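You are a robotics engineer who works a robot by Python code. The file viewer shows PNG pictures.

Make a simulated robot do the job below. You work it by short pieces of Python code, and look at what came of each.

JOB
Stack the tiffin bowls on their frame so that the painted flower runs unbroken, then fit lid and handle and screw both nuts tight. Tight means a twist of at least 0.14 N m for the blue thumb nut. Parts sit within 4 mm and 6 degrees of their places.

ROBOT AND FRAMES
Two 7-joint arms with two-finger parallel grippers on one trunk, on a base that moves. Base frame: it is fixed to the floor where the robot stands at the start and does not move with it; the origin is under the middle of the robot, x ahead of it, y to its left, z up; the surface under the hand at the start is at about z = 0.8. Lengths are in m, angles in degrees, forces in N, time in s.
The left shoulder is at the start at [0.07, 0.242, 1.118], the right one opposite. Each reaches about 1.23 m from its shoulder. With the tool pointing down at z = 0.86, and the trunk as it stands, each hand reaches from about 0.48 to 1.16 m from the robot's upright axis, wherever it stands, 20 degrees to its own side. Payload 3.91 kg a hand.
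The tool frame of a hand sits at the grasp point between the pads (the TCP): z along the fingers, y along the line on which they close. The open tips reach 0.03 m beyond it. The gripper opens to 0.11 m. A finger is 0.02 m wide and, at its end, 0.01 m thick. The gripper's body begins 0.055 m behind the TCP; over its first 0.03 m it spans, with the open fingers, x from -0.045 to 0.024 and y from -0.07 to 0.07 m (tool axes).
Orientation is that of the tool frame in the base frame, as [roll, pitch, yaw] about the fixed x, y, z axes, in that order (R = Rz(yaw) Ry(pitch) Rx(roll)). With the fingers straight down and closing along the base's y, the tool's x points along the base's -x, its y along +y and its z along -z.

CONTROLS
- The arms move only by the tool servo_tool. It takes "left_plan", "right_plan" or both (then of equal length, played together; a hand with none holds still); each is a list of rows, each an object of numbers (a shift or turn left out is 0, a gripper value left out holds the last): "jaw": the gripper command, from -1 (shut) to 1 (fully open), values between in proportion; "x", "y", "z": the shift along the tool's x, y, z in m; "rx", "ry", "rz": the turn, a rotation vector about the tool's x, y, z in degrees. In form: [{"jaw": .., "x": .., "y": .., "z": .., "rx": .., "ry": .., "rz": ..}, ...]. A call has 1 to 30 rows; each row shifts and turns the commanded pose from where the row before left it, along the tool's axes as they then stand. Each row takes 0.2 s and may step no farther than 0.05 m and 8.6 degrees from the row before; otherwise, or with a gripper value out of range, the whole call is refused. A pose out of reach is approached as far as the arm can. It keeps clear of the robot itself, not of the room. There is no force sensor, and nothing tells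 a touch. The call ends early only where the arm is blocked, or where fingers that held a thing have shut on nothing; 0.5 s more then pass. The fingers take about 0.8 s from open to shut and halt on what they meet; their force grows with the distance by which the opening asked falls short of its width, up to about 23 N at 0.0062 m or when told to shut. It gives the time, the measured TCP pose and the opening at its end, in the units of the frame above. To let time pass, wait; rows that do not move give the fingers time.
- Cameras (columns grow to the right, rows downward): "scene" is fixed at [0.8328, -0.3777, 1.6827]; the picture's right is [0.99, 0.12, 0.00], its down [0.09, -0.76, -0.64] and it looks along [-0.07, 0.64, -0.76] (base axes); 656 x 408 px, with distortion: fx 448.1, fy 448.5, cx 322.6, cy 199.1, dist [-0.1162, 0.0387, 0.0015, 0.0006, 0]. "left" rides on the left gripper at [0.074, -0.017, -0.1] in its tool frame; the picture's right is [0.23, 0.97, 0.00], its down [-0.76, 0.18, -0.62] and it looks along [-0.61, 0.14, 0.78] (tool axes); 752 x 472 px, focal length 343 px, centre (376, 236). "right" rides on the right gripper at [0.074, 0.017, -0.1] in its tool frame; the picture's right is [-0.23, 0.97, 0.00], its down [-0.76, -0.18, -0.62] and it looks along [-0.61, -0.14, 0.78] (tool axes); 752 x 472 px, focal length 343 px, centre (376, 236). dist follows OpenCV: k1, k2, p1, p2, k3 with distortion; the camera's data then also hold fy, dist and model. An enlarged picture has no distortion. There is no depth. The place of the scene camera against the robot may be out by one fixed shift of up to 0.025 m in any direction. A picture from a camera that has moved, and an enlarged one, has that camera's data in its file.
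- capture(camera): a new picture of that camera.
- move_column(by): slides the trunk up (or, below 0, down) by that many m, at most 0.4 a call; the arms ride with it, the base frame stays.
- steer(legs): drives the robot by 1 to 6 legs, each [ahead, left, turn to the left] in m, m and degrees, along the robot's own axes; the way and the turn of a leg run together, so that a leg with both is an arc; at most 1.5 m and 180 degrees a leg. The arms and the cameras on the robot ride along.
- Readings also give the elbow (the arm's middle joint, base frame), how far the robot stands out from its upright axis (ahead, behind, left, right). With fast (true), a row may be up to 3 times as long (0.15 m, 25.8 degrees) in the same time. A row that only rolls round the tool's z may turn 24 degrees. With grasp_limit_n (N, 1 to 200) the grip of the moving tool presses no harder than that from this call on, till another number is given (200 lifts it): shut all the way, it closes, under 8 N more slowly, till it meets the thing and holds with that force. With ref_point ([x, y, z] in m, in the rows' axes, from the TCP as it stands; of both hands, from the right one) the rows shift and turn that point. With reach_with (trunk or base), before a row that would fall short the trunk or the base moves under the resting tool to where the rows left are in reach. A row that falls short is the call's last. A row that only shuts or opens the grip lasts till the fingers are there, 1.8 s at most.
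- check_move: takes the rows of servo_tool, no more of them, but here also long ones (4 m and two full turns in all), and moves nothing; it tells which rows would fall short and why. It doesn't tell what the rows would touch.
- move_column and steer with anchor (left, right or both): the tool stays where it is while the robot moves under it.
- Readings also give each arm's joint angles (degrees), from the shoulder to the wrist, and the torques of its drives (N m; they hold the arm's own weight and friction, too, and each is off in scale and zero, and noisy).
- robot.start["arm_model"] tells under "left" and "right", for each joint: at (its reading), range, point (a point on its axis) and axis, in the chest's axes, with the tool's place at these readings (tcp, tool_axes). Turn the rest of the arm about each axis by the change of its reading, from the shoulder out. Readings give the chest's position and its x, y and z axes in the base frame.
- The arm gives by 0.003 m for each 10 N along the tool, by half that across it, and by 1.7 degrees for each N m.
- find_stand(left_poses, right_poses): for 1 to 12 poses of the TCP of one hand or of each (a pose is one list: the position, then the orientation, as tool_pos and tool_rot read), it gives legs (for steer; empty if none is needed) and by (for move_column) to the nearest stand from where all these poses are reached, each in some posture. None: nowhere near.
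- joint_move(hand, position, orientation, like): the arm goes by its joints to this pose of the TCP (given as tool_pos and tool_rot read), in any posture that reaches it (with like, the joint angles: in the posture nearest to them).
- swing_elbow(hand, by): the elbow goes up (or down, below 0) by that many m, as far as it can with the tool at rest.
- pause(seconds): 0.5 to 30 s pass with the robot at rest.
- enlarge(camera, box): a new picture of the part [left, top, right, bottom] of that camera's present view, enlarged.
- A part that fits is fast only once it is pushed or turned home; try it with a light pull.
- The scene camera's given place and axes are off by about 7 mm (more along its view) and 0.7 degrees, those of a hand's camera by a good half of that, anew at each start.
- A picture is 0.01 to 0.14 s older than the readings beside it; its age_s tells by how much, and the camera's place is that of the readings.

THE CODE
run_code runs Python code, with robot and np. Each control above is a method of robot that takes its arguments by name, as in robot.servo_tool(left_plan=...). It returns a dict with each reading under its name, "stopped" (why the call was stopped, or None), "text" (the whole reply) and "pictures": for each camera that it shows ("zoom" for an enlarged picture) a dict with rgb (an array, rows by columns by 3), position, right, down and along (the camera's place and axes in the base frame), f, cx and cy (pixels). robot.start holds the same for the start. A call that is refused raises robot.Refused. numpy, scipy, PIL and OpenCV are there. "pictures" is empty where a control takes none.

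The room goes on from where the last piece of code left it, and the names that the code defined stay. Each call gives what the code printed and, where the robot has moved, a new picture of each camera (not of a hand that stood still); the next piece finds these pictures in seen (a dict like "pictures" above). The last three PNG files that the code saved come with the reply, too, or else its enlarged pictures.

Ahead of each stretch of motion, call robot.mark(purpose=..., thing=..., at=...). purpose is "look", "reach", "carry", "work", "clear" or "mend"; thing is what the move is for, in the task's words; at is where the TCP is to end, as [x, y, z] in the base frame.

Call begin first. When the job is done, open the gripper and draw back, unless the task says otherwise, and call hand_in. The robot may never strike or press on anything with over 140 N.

Request:
begin()

```text
The code runs in /workdir/runs/start0.
t: 0.0
left_tool_pos: [0.645, 0.5281, 1.1268]
left_tool_rot: [179.9, -0.1, -180.0]
left_width: 0.1101
left_joint angles: [78.7, 74.3, -53.1, 109.1, 95.6, -115.2, 35.1]
left_joint torques: [29.34, 9.45, 15.02, -2.94, 0.21, -0.1, -0.26]
left_elbow: [0.2442, 0.755, 1.105]
right_tool_pos: [0.6225, -0.1533, 1.149]
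right_tool_rot: [-179.9, -0.1, 179.9]
right_width: 0.1102
right_joint angles: [88.9, 43.2, -61.2, 118.9, -76.7, 114.6, -101.6]
right_joint torques: [47.05, -4.21, 19.54, -2.64, 0.38, 0.04, 0.05]
right_elbow: [0.4889, -0.5883, 1.1256]
trunk travel left (down, up): [-0.563, 0.377]
robot x, y, heading: [0.0016, 0.0018, 0.2]
stands out: [0.712, 0.27, 0.847, 0.679]
chest position: [0.0093, 0.0027, 1.1174]
chest axes: [[1.0, 0.0, -0.0083], [0.0, 1.0, -0.0021], [0.0083, 0.0021, 1.0]]
at 0 s; pictures: scene, right, left
```

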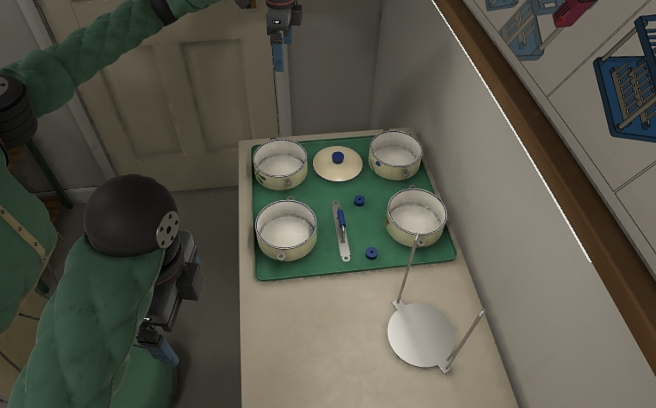

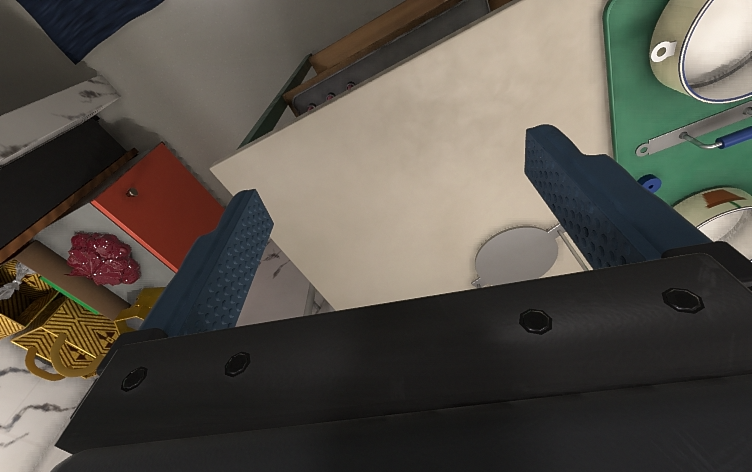

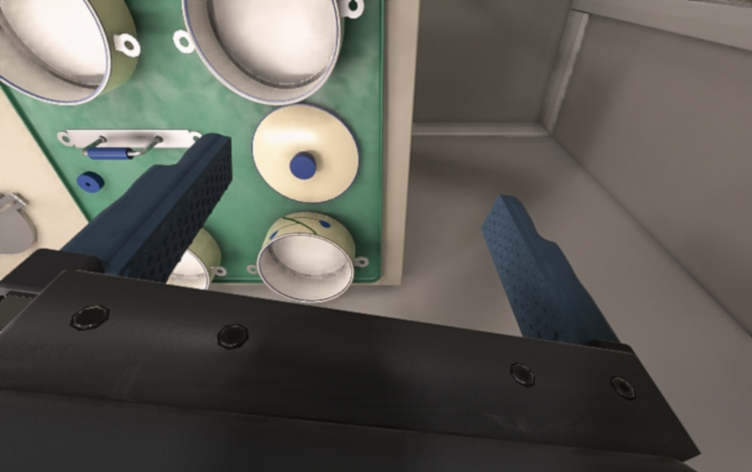

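```python
import numpy as np, cv2, os
from PIL import Image
print(os.getcwd())
print({k:(v if k not in('pictures',) else list(v)) for k,v in robot.start.items()})
for c,p in robot.start['pictures'].items():
    print(c,{k:v for k,v in p.items() if k!='rgb'})
def zoom(cam,box,name=None):
    r=robot.enlarge(camera=cam,box=box)
    p=r['pictures']['zoom']
    if name: Image.fromarray(p['rgb']).save(name)
    return p
z1=zoom('scene',[240,120,470,290],'z1.png')
print({k:v for k,v in z1.items() if k!='rgb'}, z1['rgb'].shape)
z2=zoom('scene',[360,220,510,390],'z2.png')
```

```text
/workdir/runs/start0
{'stopped': None, 'text': 't: 0.0\nleft_tool_pos: [0.645, 0.5281, 1.1268]\nleft_tool_rot: [179.9, -0.1, -180.0]\nleft_width: 0.1101\nleft_joint angles: [78.7, 74.3, -53.1, 109.1, 95.6, -115.2, 35.1]\nleft_joint torques: [29.34, 9.45, 15.02, -2.94, 0.21, -0.1, -0.26]\nleft_elbow: [0.2442, 0.755, 1.105]\nright_tool_pos: [0.6225, -0.1533, 1.149]\nright_tool_rot: [-179.9, -0.1, 179.9]\nright_width: 0.1102\nright_joint angles: [88.9, 43.2, -61.2, 118.9, -76.7, 114.6, -101.6]\nright_joint torques: [47.05, -4.21, 19.54, -2.64, 0.38, 0.04, 0.05]\nright_elbow: [0.4889, -0.5883, 1.1256]\ntrunk travel left (down, up): [-0.563, 0.377]\nrobot x, y, heading: [0.0016, 0.0018, 0.2]\nstands out: [0.712, 0.27, 0.847, 0.679]\nchest position: [0.0093, 0.0027, 1.1174]\nchest axes: [[1.0, 0.0, -0.0083], [0.0, 1.0, -0.0021], [0.0083, 0.0021, 1.0]]', 't': 0.0, 'left_tool_pos': [0.645, 0.5281, 1.1268], 'left_tool_rot': [179.9, -0.1, -180.0], 'left_width': 0.1101, 'left_joint angles': [78.7, 74.3, -53.1, 109.1, 95.6, -115.2, 35.1], 'left_joint torques': [29.34, 9.45, 15.02, -2.94, 0.21, -0.1, -0.26], 'left_elbow': [0.2442, 0.755, 1.105], 'right_tool_pos': [0.6225, -0.1533, 1.149], 'right_tool_rot': [-179.9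, -0.1, 179.9], 'right_width': 0.1102, 'right_joint angles': [88.9, 43.2, -61.2, 118.9, -76.7, 114.6, -101.6], 'right_joint torques': [47.05, -4.21, 19.54, -2.64, 0.38, 0.04, 0.05], 'right_elbow': [0.4889, -0.5883, 1.1256], 'trunk travel left (down, up)': [-0.563, 0.377], 'robot x, y, heading': [0.0016, 0.0018, 0.2], 'stands out': [0.712, 0.27, 0.847, 0.679], 'chest position': [0.0093, 0.0027, 1.1174], 'chest axes': [[1.0, 0.0, -0.0083], [0.0, 1.0, -0.0021], [0.0083, 0.0021, 1.0]], 'pictures': ['scene', 'right', 'left'], 'arm_model': {'left': {'at': [78.69, 74.27, -53.15, 109.11, 95.57, -115.21, 35.06], 'range': [[-66.0, 170.0], [-23.0, 147.0], [-147.0, 147.0], [2.0, 144.0], [-164.0, 164.0], [-115.0, 115.0], [-172.0, 172.0]], 'point': [[0.0607, 0.1535, 0.0016], [0.0607, 0.2402, 0.0017], [0.1039, 0.3963, -0.0062], [0.237, 0.7527, -0.0083], [0.3742, 0.7006, 0.065], [0.6234, 0.5237, 0.2128], [0.6242, 0.5239, 0.1578]], 'axis': [[0.0, -1.0, -0.0021], [0.188, -0.0021, 0.9822], [-0.2663, -0.9627, 0.049], [0.4166, -0.1607, -0.8948], [-0.7342, 0.521, -0.4354], [-0.5741, -0.8187, -0.0117], [-0.0153, -0.0035, 0.9999]], 'slides': [False, False, False, False, False, False, False], 'tcp': [0.6263, 0.5244, 0.0228], 'tool_axes': [[-0.9999, -0.0003, -0.0153], [-0.0004, 1.0, 0.0035], [0.0153, 0.0035, -0.9999]]}, 'right': {'at': [88.92, 43.16, -61.19, 118.86, -76.74, 114.62, -101.63], 'range': [[-66.0, 170.0], [-23.0, 147.0], [-147.0, 147.0], [2.0, 144.0], [-164.0, 164.0], [-115.0, 115.0], [-172.0, 172.0]], 'point': [[0.0607, -0.1582, 0.0009], [0.0607, -0.2448, 0.0007], [0.1791, -0.3558, -0.0008], [0.4776, -0.5911, 0.0135], [0.5405, -0.4599, 0.0891], [0.6007, -0.1581, 0.2324], [0.6015, -0.1579, 0.1774]], 'axis': [[0.0, -1.0, -0.0021], [-0.0106, 0.0021, -0.9999], [0.7294, -0.6841, -0.0092],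 [-0.3204, -0.3534, 0.8789], [0.1773, 0.889, 0.4221], [-0.9792, 0.2023, -0.0147], [0.0156, 0.0029, -0.9999]], 'slides': [False, False, False, False, False, False, False], 'tcp': [0.6036, -0.1575, 0.0424], 'tool_axes': [[-0.9999, 0.0006, -0.0156], [0.0006, 1.0, 0.003], [0.0156, 0.0029, -0.9999]]}}}
scene {'position': array([ 0.8328, -0.3777,  1.6827]), 'right': array([0.9932, 0.1163, 0.    ]), 'down': array([ 0.0889, -0.7596, -0.6443]), 'along': array([-0.0749,  0.6399, -0.7648]), 'f': 448.1, 'cx': 322.6, 'cy': 199.1, 'fy': 448.5, 'dist': array([-0.1162,  0.0387,  0.0015,  0.0006,  0.    ]), 'model': 'radial', 'age_s': 0.045}
right {'position': array([ 0.5503, -0.136 ,  1.2493]), 'right': array([2.284e-01, 9.736e-01, 3.000e-04]), 'down': array([ 0.7621, -0.179 ,  0.6223]), 'along': array([ 0.6058, -0.1419, -0.7828]), 'f': 342.7, 'cx': 376.0, 'cy': 236.0, 'age_s': 0.05}
left {'position': array([0.5727, 0.5121, 1.2273]), 'right': array([-0.228 ,  0.9737, -0.0017]), 'down': array([0.7624, 0.1796, 0.6218]), 'along': array([ 0.6057,  0.1404, -0.7832]), 'f': 342.7, 'cx': 376.0, 'cy': 236.0, 'age_s': 0.03}
{'position': array([ 0.8328, -0.3777,  1.6827]), 'right': array([0.9932, 0.1163, 0.    ]), 'down': array([ 0.0889, -0.7596, -0.6443]), 'along': array([-0.0749,  0.6399, -0.7648]), 'f': 1069.0, 'cx': 248.6, 'cy': 191.7, 'age_s': 0.045} (412, 656, 3)
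at 0 s; pictures: z1.png, z2.png
```

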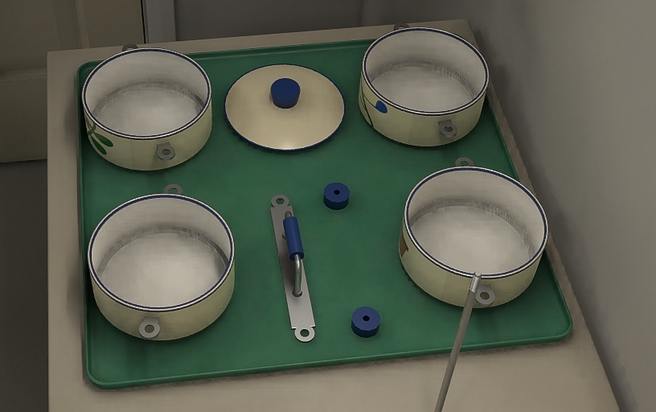

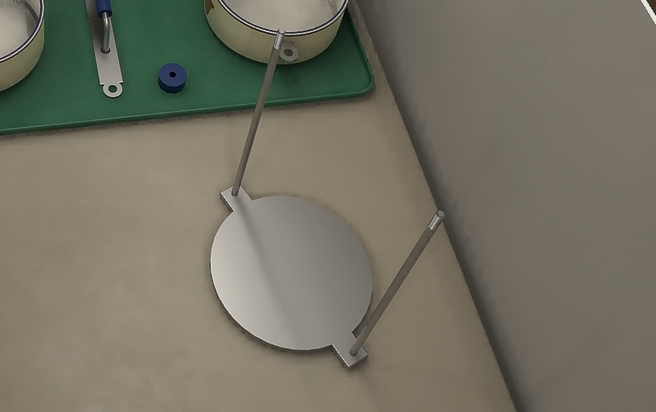

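```python
def mosaic(ims,name,cols=2):
    h=max(i.shape[0] for i in ims); w=max(i.shape[1] for i in ims)
    rows=(len(ims)+cols-1)//cols
    M=np.zeros((rows*h,cols*w,3),np.uint8)
    for k,i in enumerate(ims):
        M[(k//cols)*h:(k//cols)*h+i.shape[0],(k%cols)*w:(k%cols)*w+i.shape[1]]=i
    Image.fromarray(M).save(name)
S={}
S['A']=zoom('scene',[225,128,335,196])
S['B']=zoom('scene',[340,120,450,188])
S['C']=zoom('scene',[232,194,342,266])
S['D']=zoom('scene',[360,180,470,252])
mosaic([S[k]['rgb'] for k in 'ABCD'],'m1.png')
L={}
L['A']=zoom('left',[160,0,380,130])
L['B']=zoom('left',[230,200,390,310])
L['C']=zoom('left',[0,0,180,120])
L['D']=zoom('left',[130,210,260,300])
mosaic([L[k]['rgb'] for k in 'ABCD'],'m2.png')
R={}
R['C']=zoom('right',[600,0,752,110])
R['D']=zoom('right',[626,165,752,265])
R['F']=zoom('right',[460,200,600,300])
R['H']=zoom('right',[620,95,752,200])
mosaic([R[k]['rgb'] for k in 'CDFH'],'m3.png')
```

```text
at 0 s; pictures: m1.png, m2.png, m3.png
```

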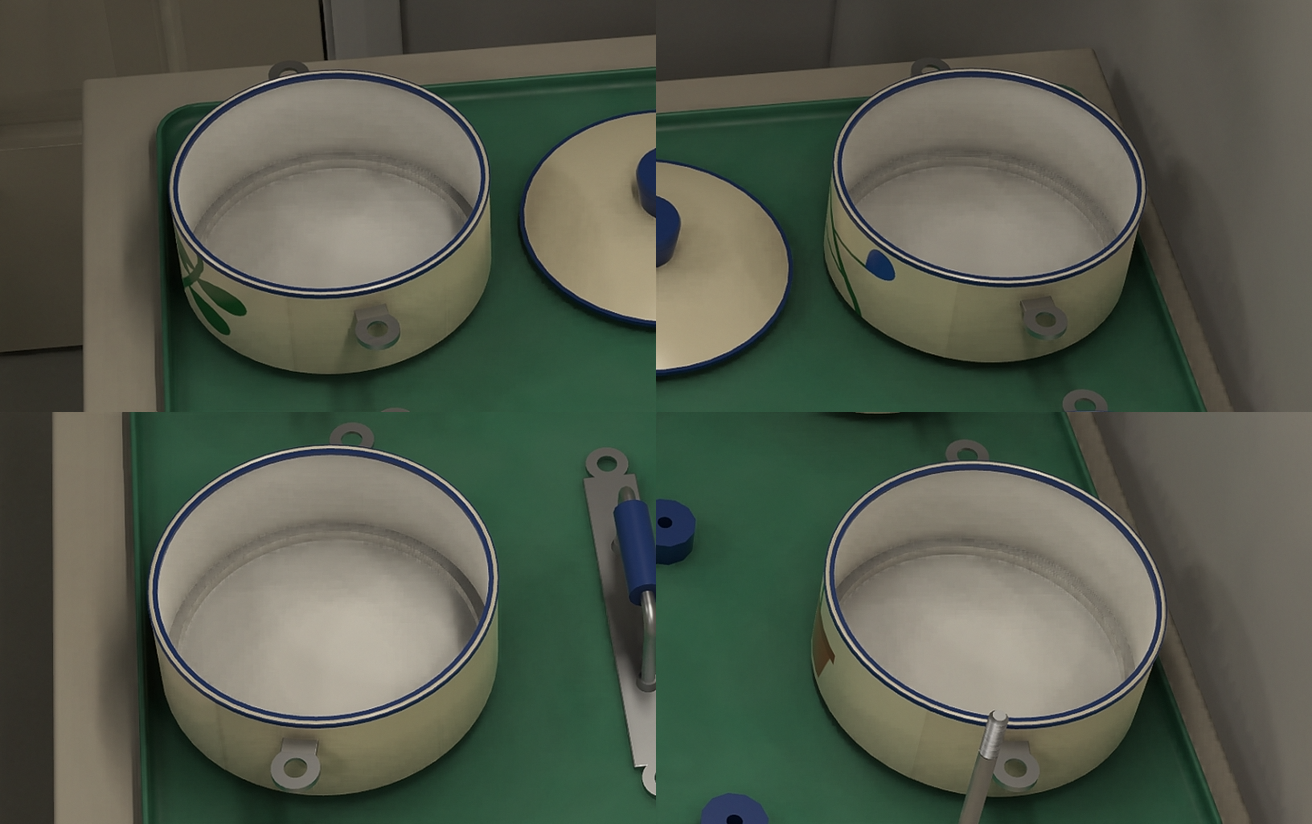

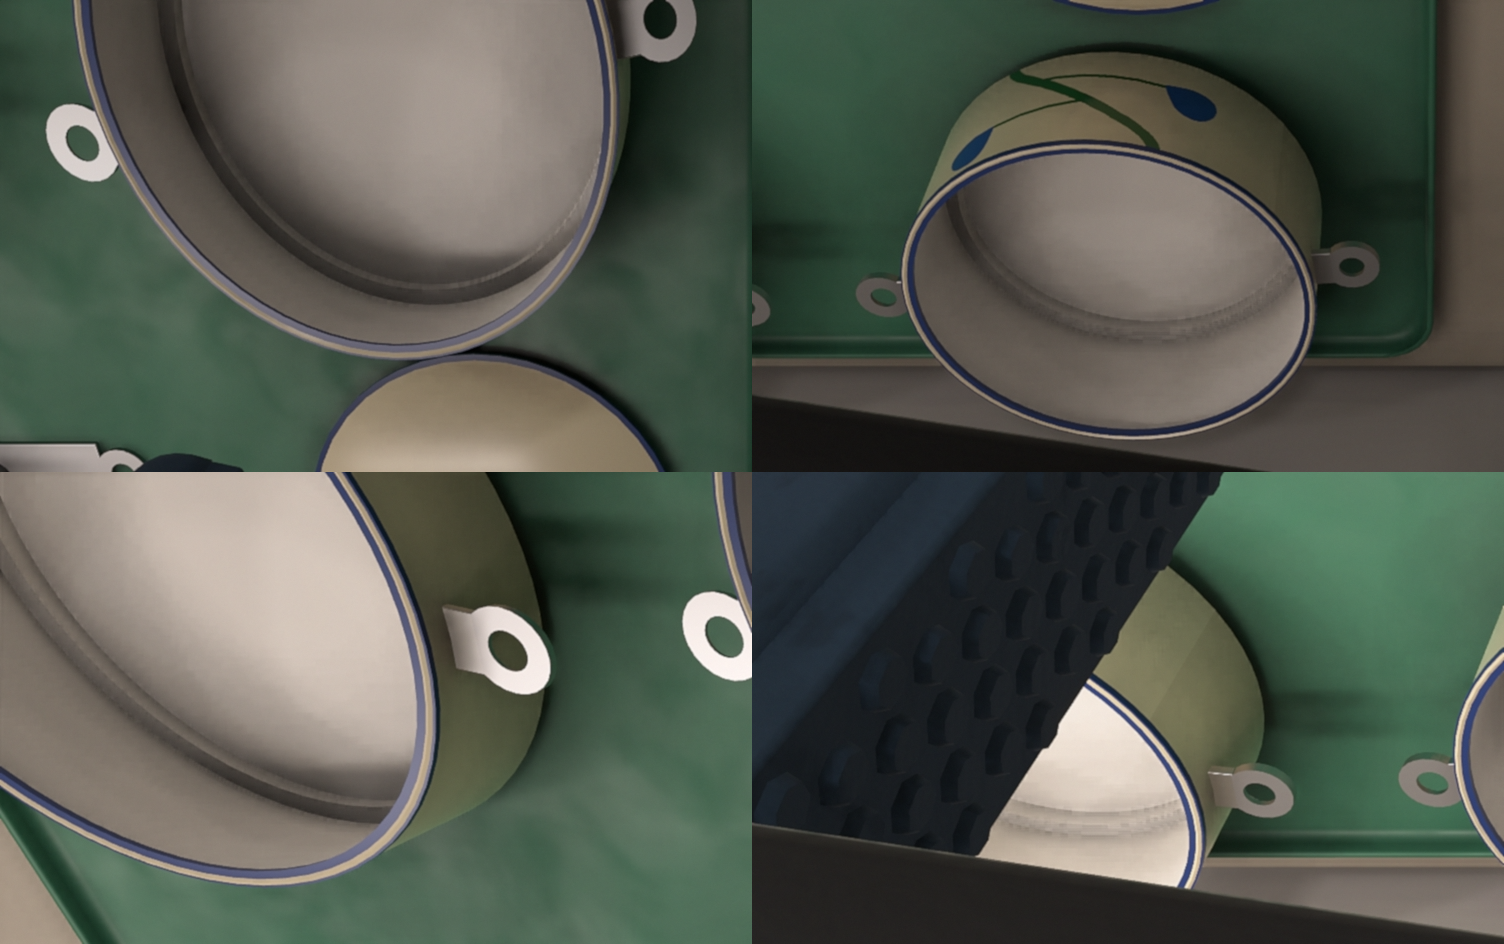

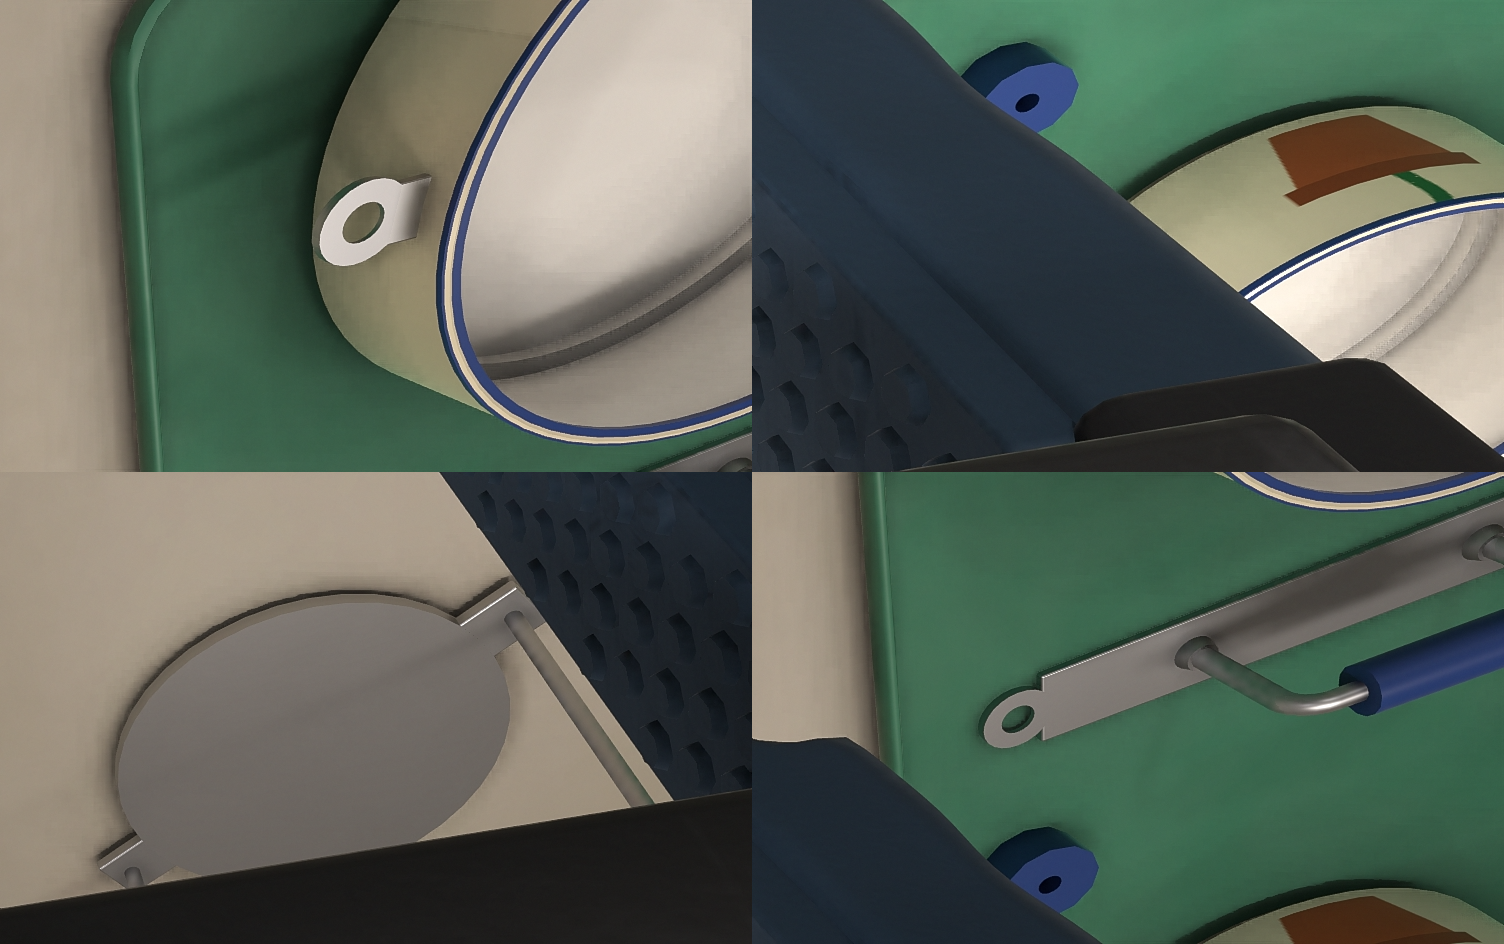

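```python
from scipy.spatial.transform import Rotation as Rot
from scipy.optimize import least_squares
np.set_printoptions(precision=4,suppress=True,linewidth=160)
def axes(p):
    M=np.array([p['right'],p['down'],p['along']],float).T
    u,s,vt=np.linalg.svd(M); return u@vt
def ray(p,uv):
    if 'dist' in p:
        K=np.array([[p['f'],0,p['cx']],[0,p['fy'],p['cy']],[0,0,1]])
        x,y=cv2.undistortPoints(np.array([[uv]],float),K,np.array(p['dist']))[0,0]
    else:
        x=(uv[0]-p['cx'])/p['f']; y=(uv[1]-p['cy'])/p['f']
    d=axes(p)@np.array([x,y,1.]); return np.array(p['position'],float),d/np.linalg.norm(d)
def proj(p,X):
    X=np.atleast_2d(X); c=(X-np.array(p['position']))@axes(p)
    if 'dist' in p:
        K=np.array([[p['f'],0,p['cx']],[0,p['fy'],p['cy']],[0,0,1]])
        return cv2.projectPoints(c,np.zeros(3),np.zeros(3),K,np.array(p['dist']))[0][:,0]
    return np.c_[p['f']*c[:,0]/c[:,2]+p['cx'],p['f']*c[:,1]/c[:,2]+p['cy']]
def onz(p,uv,z):
    o,d=ray(p,uv); return o+d*(z-o[2])/d[2]
def tri(obs):
    A=np.zeros((3,3));b=np.zeros(3);rs=[]
    for p,uv in obs:
        o,d=ray(p,uv);P=np.eye(3)-np.outer(d,d);A+=P;b+=P@o;rs.append((o,P))
    X=np.linalg.solve(A,b); return X,[round(float(np.linalg.norm(P@(X-o))),4) for o,P in rs]
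print('A lug -y',tri([(S['A'],(377,328)),(L['A'],(82,143))]))
print('B lug -y',tri([(S['B'],(1045-656,319)),(L['B'],(883-752,297))]))
print('B lug +y',tri([(S['B'],(930-656,71)),(L['B'],(1351-752,266))]))
print('A lug +y',tri([(S['A'],(289,74)),(L['A'],(660,19))]))
print('C lug +y',tri([(S['C'],(352,438-412)),(L['C'],(508,651-472))]))
print('D lug +y',tri([(S['D'],(966-656,454-412)),(L['D'],(1259-752,792-472))]))
print('C lug -y',tri([(S['C'],(295,767-412)),(R['C'],(363,222))]))
print('handle -y',tri([(z1,(304,333)),(R['H'],(1018-752,719-472))]))
print('nut1',tri([(z1,(366,318)),(R['H'],(1050-752,884-472))]))
print('rod1 base',tri([(z2,(235,193)),(R['F'],(514,619-472))]))
print('rod2 base',tri([(z2,(354,353)),(R['F'],(132,874-472))]))
S['F1']=zoom('scene',[370,225,480,315])
S['F2']=zoom('scene',[385,300,495,380])
S['H']=zoom('scene',[300,192,410,268])
S['Lid']=zoom('scene',[285,130,395,198])
mosaic([S[k]['rgb'] for k in ['F1','F2','H','Lid']],'m1.png')
L['H']=zoom('left',[45,110,215,215])
L['Lid']=zoom('left',[230,95,390,210])
L['F']=zoom('left',[0,180,125,260])
mosaic([L[k]['rgb'] for k in ['H','Lid','F']],'m2.png')
```

```text
A lug -y (array([0.6651, 0.35  , 0.8668]), [0.0035, 0.0035])
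B lug -y (array([0.9516, 0.416 , 0.8668]), [0.0009, 0.0009])
B lug +y (array([0.8988, 0.567 , 0.8693]), [0.001, 0.001])
A lug +y (array([0.6009, 0.4972, 0.8688]), [0.0043, 0.0043])
C lug +y (array([0.6805, 0.2997, 0.8662]), [0.0031, 0.0031])
D lug +y (array([0.9672, 0.3691, 0.8665]), [0.0006, 0.0006])
C lug -y (array([0.6832, 0.1309, 0.8659]), [0.0036, 0.0036])
handle -y (array([0.8213, 0.1708, 0.8217]), [0.0035, 0.0035])
nut1 (array([0.8784, 0.1888, 0.8297]), [0.0038, 0.0038])
rod1 base (array([0.9402, 0.0742, 0.8209]), [0.0035, 0.0035])
rod2 base (array([ 1.0375, -0.0569,  0.8197]), [0.003, 0.003])
at 0 s; pictures: m1.png, m2.png
```

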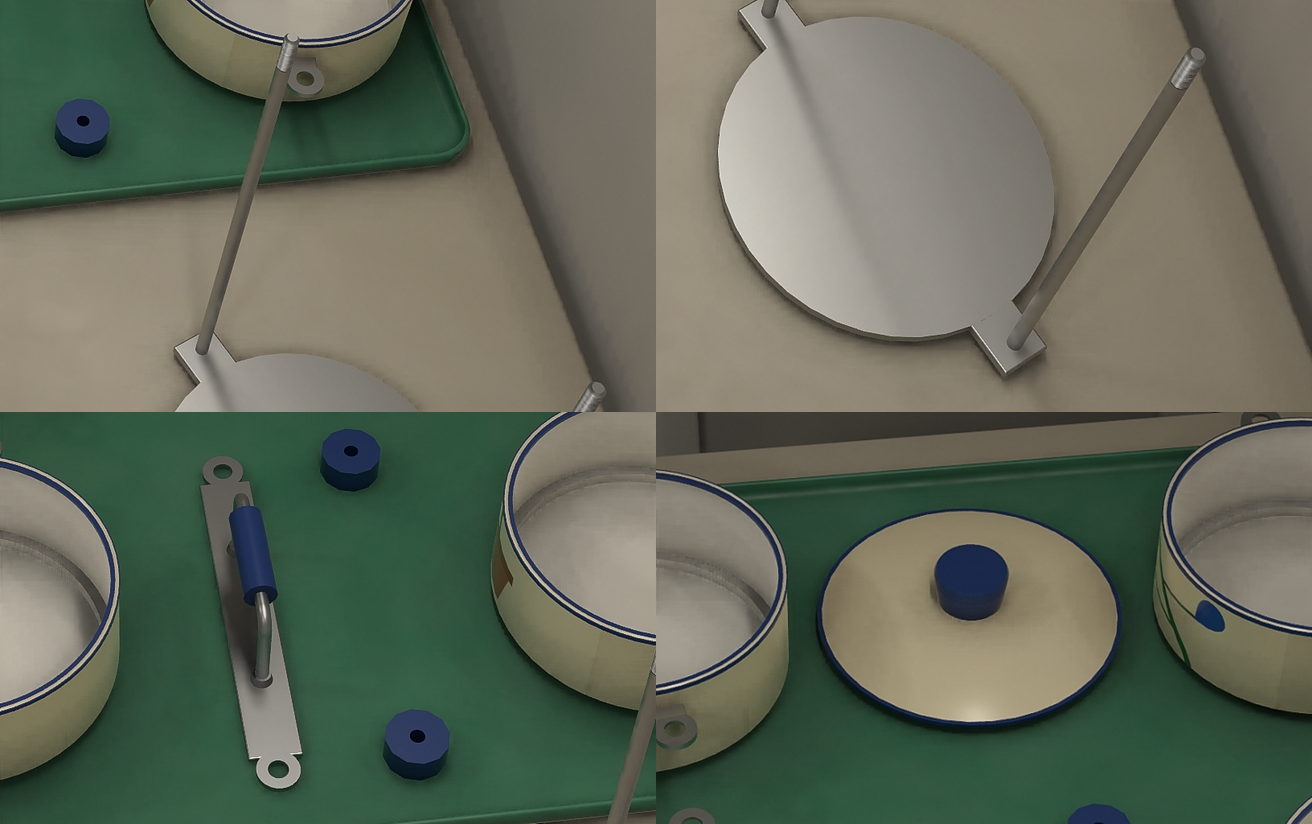

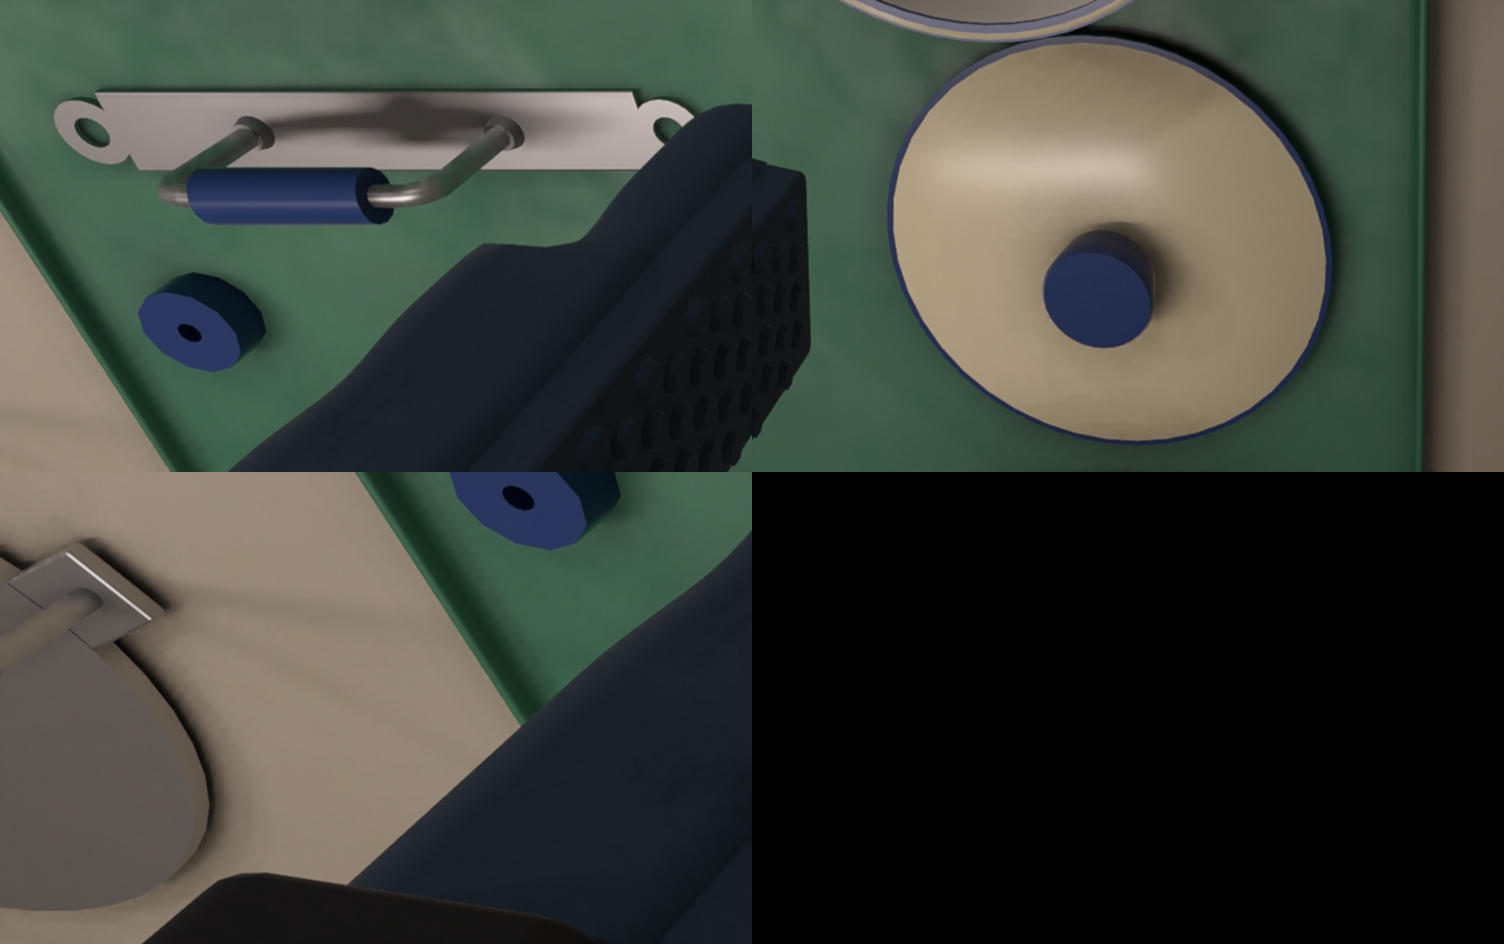

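```python
import time
t0=time.time()
R['f1']=zoom('right',[150,170,330,340]);R['f2']=zoom('right',[500,110,720,280])
L['f1']=zoom('left',[60,120,270,290]);L['f2']=zoom('left',[450,180,650,350])
print(time.time()-t0)
mosaic([R['f1']['rgb'],R['f2']['rgb'],L['f1']['rgb'],L['f2']['rgb']],'m1.png')
S['lh']=zoom('scene',[225,0,335,80]);S['rh']=zoom('scene',[105,295,215,375]);S['rh2']=zoom('scene',[60,170,260,380])
S['wall']=zoom('scene',[380,0,656,408])
mosaic([S[k]['rgb'] for k in ['lh','rh','rh2','wall']],'m2.png')
```

```text
2.736952781677246
at 0 s; pictures: m1.png, m2.png
```

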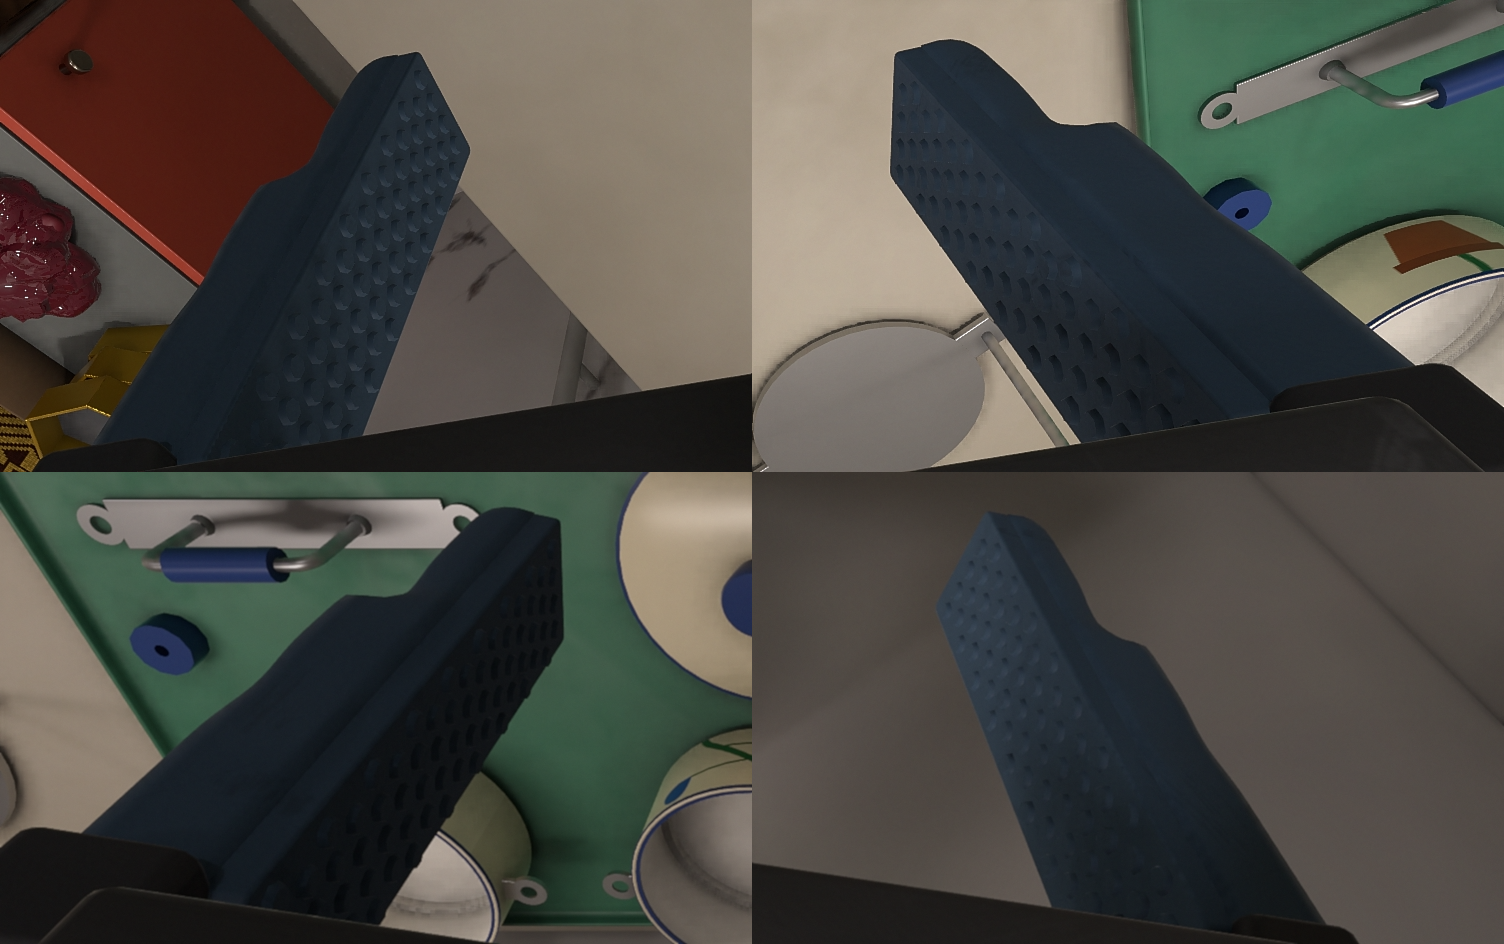

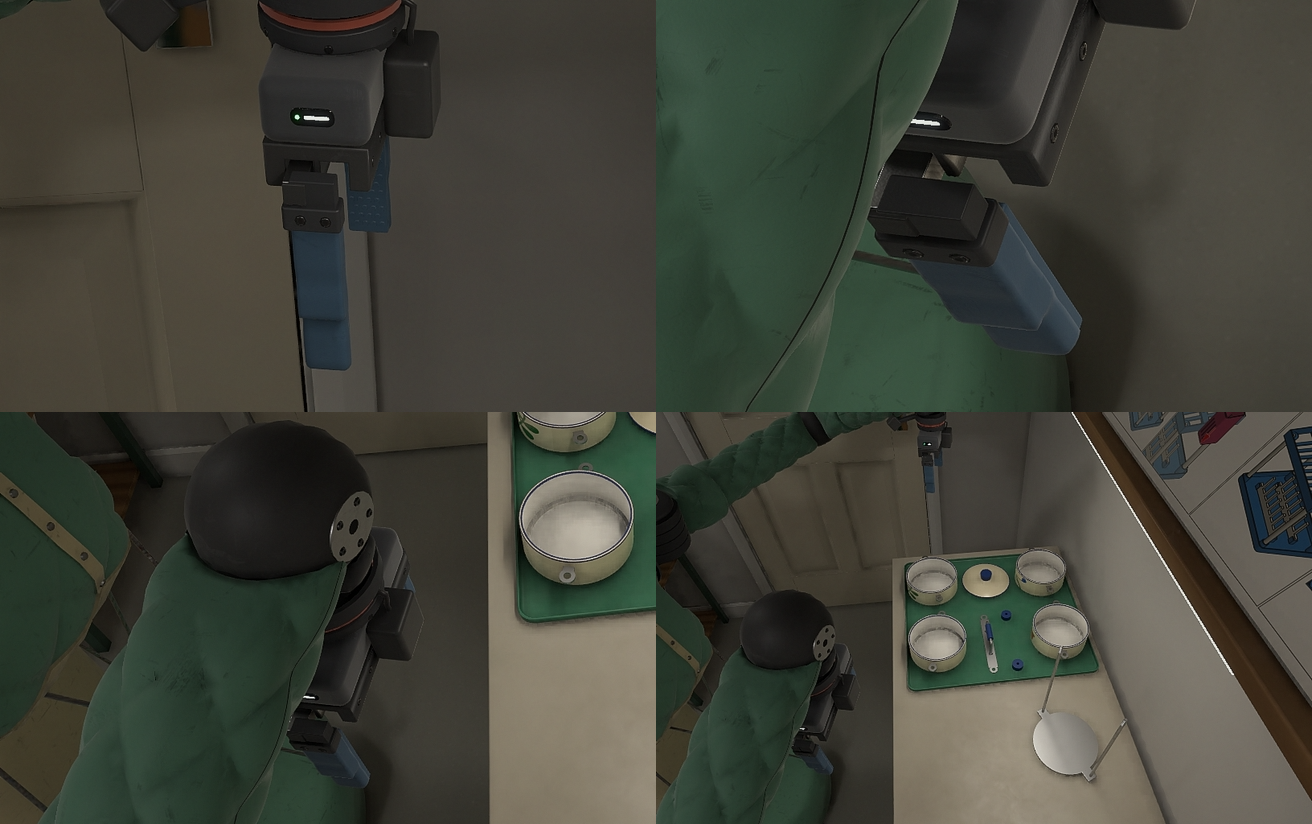

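```python
st=robot.start
def T_of(r,h):
    return np.array(r[h+'_tool_pos'],float),Rot.from_euler('xyz',r[h+'_tool_rot'],degrees=True).as_matrix()
for h,D in (('right',R),('left',L)):
    p,Rm=T_of(st,h)
    P=st['pictures'][h]
    print(h,'cam in tool',Rm.T@(P['position']-p),'\n',Rm.T@axes(P))
    for k,sy in (('f1',-1),('f2',1)):
        pts=np.array([[0.01,sy*0.055,0.03],[-0.01,sy*0.055,0.03]])
        print(k,proj(D[k],pts@Rm.T+p))
sc=st['pictures']['scene']
for uv in [(239,141),(415,128),(520,407),(242,407),(458,262),(256,280)]:
    print(uv,onz(sc,uv,0.812))
lp=st['pictures']['left']
for uv in [(401,285),(420,0),(220,288)]:
    print('L',uv,onz(lp,uv,0.812))
for uv in [(548,137),(752,380),(415,137)]:
    print('Lfloor',uv,onz(lp,uv,0.0))
rp=st['pictures']['right']
for uv in [(210,166),(335,310),(520,0)]:
    print('R',uv,onz(rp,uv,0.812))
def vert_height(p,uv,xy):
    o,d=ray(p,uv); t=((np.array(xy)-o[:2])@d[:2])/(d[:2]@d[:2]); return o+t*d
b1=onz(S['F1'],(203,349),0.82);b2=onz(S['F2'],(1016-656,343),0.82)
print(b1,b2,np.linalg.norm(b1-b2))
print(vert_height(S['F1'],(291,39),b1[:2]),vert_height(S['F2'],(1198-656,53),b2[:2]))
```

```text
right cam in tool [ 0.0724  0.017  -0.1002] 
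 [[-0.2267 -0.7613 -0.6075]
 [ 0.974  -0.1787 -0.1395]
 [-0.0024 -0.6233  0.782 ]]
f1 [[396.0375  51.2425]
 [449.5079 150.6084]]
f2 [[ 86.1661  63.6298]
 [ 85.7683 186.1786]]
left cam in tool [ 0.0725 -0.0158 -0.1004] 
 [[ 0.228  -0.7613 -0.6071]
 [ 0.9737  0.1807  0.1391]
 [ 0.0038 -0.6228  0.7824]]
f1 [[594.7765  34.0072]
 [595.5836 156.6365]]
f2 [[243.5767  23.0513]
 [190.4997 122.428 ]]
(239, 141) [0.4835 0.5396 0.812 ]
(415, 128) [0.9871 0.6559 0.812 ]
(520, 407) [ 1.1763 -0.1137  0.812 ]
(242, 407) [ 0.657  -0.1688  0.812 ]
(458, 262) [1.0783 0.1997 0.812 ]
(256, 280) [0.6281 0.101  0.812 ]
L (401, 285) [0.9902 0.6539 0.812 ]
L (420, 0) [0.5903 0.5607 0.812 ]
L (220, 288) [1.0707 0.3458 0.812 ]
Lfloor (548, 137) [0.9179 1.2472 0.    ]
Lfloor (752, 380) [2.1563 3.5208 0.    ]
Lfloor (415, 137) [1.0309 0.7662 0.    ]
R (210, 166) [ 0.7135 -0.4132  0.812 ]
R (335, 310) [ 1.0514 -0.3363  0.812 ]
R (520, 0) [0.6142 0.005  0.812 ]
[0.9407 0.0783 0.82  ] [ 1.0381 -0.0535  0.82  ] 0.1638365546103627
[0.9413 0.0782 1.07  ] [ 1.0385 -0.0538  1.0727]
at 0 s; pictures: none, as the robot has not moved
```

```python
SZ={'scene':(656,408),'left':(752,472),'right':(752,472)}
CORR={c:np.zeros(6) for c in SZ}
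def cor(p,c=None):
    c=CORR[p['cam']] if c is None else c
    A=axes(p); q=dict(p); q['position']=np.array(p['position'])+A@c[:3]
    A2=A@Rot.from_rotvec(c[3:]).as_matrix(); q['right'],q['down'],q['along']=A2.T; return q
CUR={}
VIEW=0
def cap(cam):
    p=robot.capture(camera=cam)['pictures'][cam]; p['cam']=cam; p['view']=VIEW; CUR[cam]=p; return p
def zoom(cam,box,name=None):
    p=robot.enlarge(camera=cam,box=[int(round(b)) for b in box])['pictures']['zoom']; p['cam']=cam; p['view']=VIEW
    if name: Image.fromarray(p['rgb']).save(name)
    return p
def zoom_uv(cam,uv,k=6):
    W,H=SZ[cam]; w,h=W/k,H/k
    l=np.clip(uv[0]-w/2,0,W-w); t=np.clip(uv[1]-h/2,0,H-h)
    return zoom(cam,[l,t,l+w,t+h])
def zoom_at(cam,X,k=6):
    return zoom_uv(cam,proj(cor(CUR[cam]),X)[0],k)
for c in SZ: 
    p=cap(c); print(c,p['position'],p['right'],p['along'])
for D,c in ((S,'scene'),(L,'left'),(R,'right')):
    for k in D: D[k]['cam']=c; D[k]['view']=0
def rectify(p,C,Rm=np.eye(3),half=0.018,n=300):
    g=(np.arange(n)-(n-1)/2)*2*half/n
    xx,yy=np.meshgrid(g,-g)
    P=np.array(C)+xx.reshape(-1,1)*Rm[:,0]+yy.reshape(-1,1)*Rm[:,1]
    uv=proj(p,P).astype(np.float32)
    return cv2.remap(p['rgb'],uv[:,0].reshape(n,n),uv[:,1].reshape(n,n),cv2.INTER_CUBIC)
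clicks=[('A-',S['A'],(377,328),.867),('A+',S['A'],(289,74),.867),('B-',S['B'],(389,319),.867),('B+',S['B'],(274,71),.867),
('C-',S['C'],(295,355),.867),('C+',S['C'],(352,26),.867),('D-',S['D'],(360,355),.867),('D+',S['D'],(310,42),.867),
('H-',S['H'],(278,358),.822),('H+',S['H'],(222,59),.822),('N1',S['H'],(417,324),.83),('N2',S['H'],(351,39),.83),
('A-',L['A'],(82,143),.867),('A+',L['A'],(660,19),.867),('B-',L['B'],(131,297),.867),('B+',L['B'],(599,266),.867),
('C+',L['C'],(508,179),.867),('D+',L['D'],(507,320),.867),('H-',L['H'],(92,131),.822),('H+',L['H'],(668,131),.822),('N1',L['H'],(189,332),.83),
('C-',R['C'],(363,222),.867),('H-',R['H'],(266,247),.822),('N1',R['H'],(298,412),.83)]
items=[]
for n,p,uv,z in clicks:
    X=onz(p,uv,z); q=zoom_at(p['cam'],X); items.append((n,q,X))
def gain(im,g=None):
    g=g or 235/max(np.percentile(im,99),1); return np.clip(im.astype(float)*g,0,255).astype(np.uint8)
ims=[]
for n,q,X in items:
    im=gain(rectify(q,X,n=240)); cv2.putText(im,n+' '+q['cam'],(2,14),0,0.5,(255,255,0),1); ims.append(im)
mosaic(ims,'m1.png',6)
```

```text
scene [ 0.8328 -0.3777  1.6827] [0.9932 0.1163 0.    ] [-0.0749  0.6399 -0.7648]
left [0.5727 0.5121 1.2273] [-0.228   0.9737 -0.0017] [ 0.6057  0.1404 -0.7832]
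right [ 0.5503 -0.136   1.2493] [0.2284 0.9736 0.0003] [ 0.6058 -0.1419 -0.7828]
at 0 s; pictures: m1.png
```

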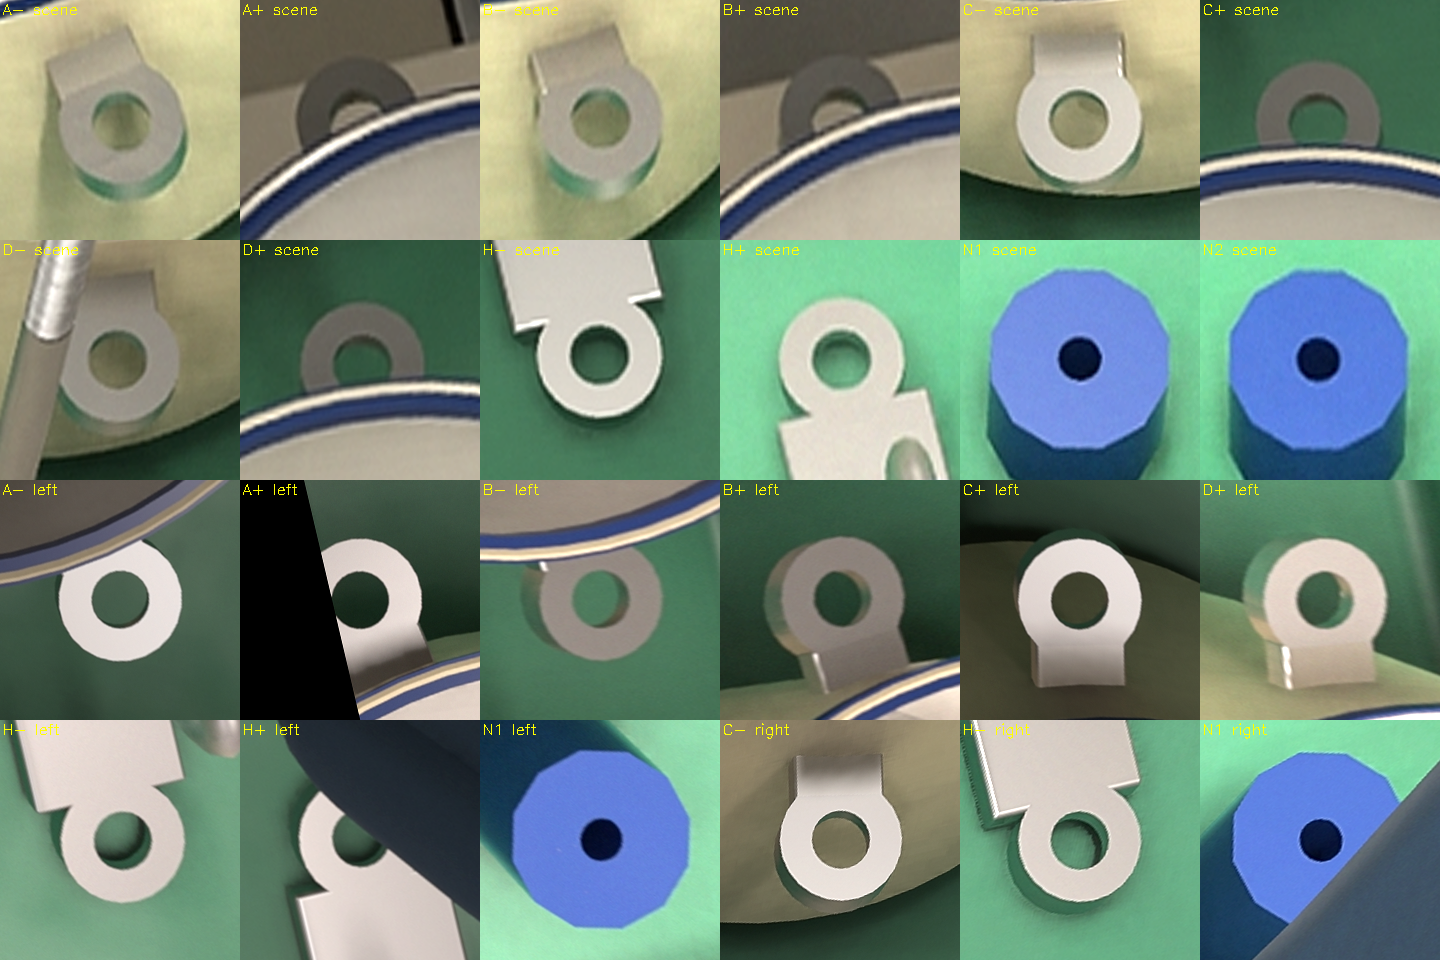

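```python
from scipy.ndimage import map_coordinates, gaussian_filter
from scipy.optimize import minimize
def fit_ring(p,X,radii,Rm=np.eye(3),half=0.018,n=360,search=0.0012,sig=1.5):
    im=rectify(p,X,Rm,half,n).astype(float); s=2*half/n
    gx=np.stack([gaussian_filter(im[...,c],sig,order=(0,1)) for c in range(3)]); gy=np.stack([gaussian_filter(im[...,c],sig,order=(1,0)) for c in range(3)])
    th=np.linspace(0,2*np.pi,120,endpoint=False); cs,sn=np.cos(th),np.sin(th)
    def sc_(v):
        t=0
        for r in radii:
            x=(n-1)/2+v[0]+r*(1+v[2]/50)/s*cs; y=(n-1)/2+v[1]+r*(1+v[2]/50)/s*sn
            g=np.stack([map_coordinates(gx[c],[y,x],order=1)*cs+map_coordinates(gy[c],[y,x],order=1)*sn for c in range(3)])
            t+=np.sqrt(np.linalg.norm(g,axis=0)).mean()
        return -t
    k=int(search/s); stp=2 if k<20 else 3
    best=min(((sc_((a,b,0)),a,b) for a in range(-k,k+1,stp) for b in range(-k,k+1,stp)))
    v0=np.array([best[1],best[2],0.])
    v=minimize(sc_,v0,method='Nelder-Mead',options=dict(initial_simplex=np.vstack([v0,v0+np.eye(3)]),xatol=0.02,fatol=1e-5)).x
    Xn=np.array(X)+v[0]*s*Rm[:,0]-v[1]*s*Rm[:,1]
    vis=gain(im).copy()
    for r in radii: cv2.circle(vis,(int(((n-1)/2+v[0])*16),int(((n-1)/2+v[1])*16)),int(r*(1+v[2]/50)/s*16),(255,0,0),1,cv2.LINE_AA,4)
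    return Xn,1+v[2]/50,cv2.resize(vis,(240,240),interpolation=cv2.INTER_AREA)
OBS=[];ims=[]
for n,q,X in items:
    Xn,scl,vis=fit_ring(q,X,[0.00315] if n[0]=='N' else [0.00435,0.00915])
    OBS.append((n,q,proj(q,Xn)[0],0.00015)); ims.append(vis); print(n,q['cam'],(Xn-X)[:2]*1000,round(scl,3))
mosaic(ims,'m1.png',6)
# finger corner close-ups
FC={}
ims=[]
for h,D,cl in (('right',R,{'f1':[(418,51),(470,150)],'f2':[(143,52),(138,174)]}),('left',L,{'f1':[(560,46),(564,166)],'f2':[(238,39),(184,133)]})):
    for k in cl:
        o,d=ray(D[k],np.mean(cl[k],0)); q=zoom_at(h,o+d*0.15); FC[h,k]=q; ims.append(gain(q['rgb'],2.0))
mosaic(ims,'m2.png')
```

```text
A- scene [ 0.2414 -0.2559] 1.017
A+ scene [-0.389   0.3817] 0.993
B- scene [0.1317 0.2133] 1.016
B+ scene [0.0782 0.6031] 0.992
C- scene [-0.1355  0.0338] 1.02
C+ scene [-0.2982 -0.3885] 1.011
D- scene [-0.3318  0.0197] 1.014
D+ scene [ 0.3658 -0.5809] 1.002
H- scene [-0.0549  0.6852] 1.018
H+ scene [0.2417 0.0265] 1.018
N1 scene [-0.0137  0.1555] 1.023
N2 scene [-0.2431  0.0272] 1.031
A- left [0.0682 0.0315] 1.003
A+ left [0.0873 0.0034] 0.997
B- left [0.1329 0.084 ] 0.998
B+ left [0.4184 0.2824] 0.999
C+ left [-0.0216 -0.0757] 1.003
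D+ left [ 0.7937 -0.0053] 1.0
H- left [ 0.4351 -0.1241] 1.007
H+ left [0.0902 0.2942] 1.0
N1 left [0.2317 0.0316] 0.991
C- right [0.1432 0.0407] 0.996
H- right [-0.028  -0.1029] 1.001
N1 right [ 0.1539 -0.0701] 1.008
at 0 s; pictures: m1.png, m2.png
```

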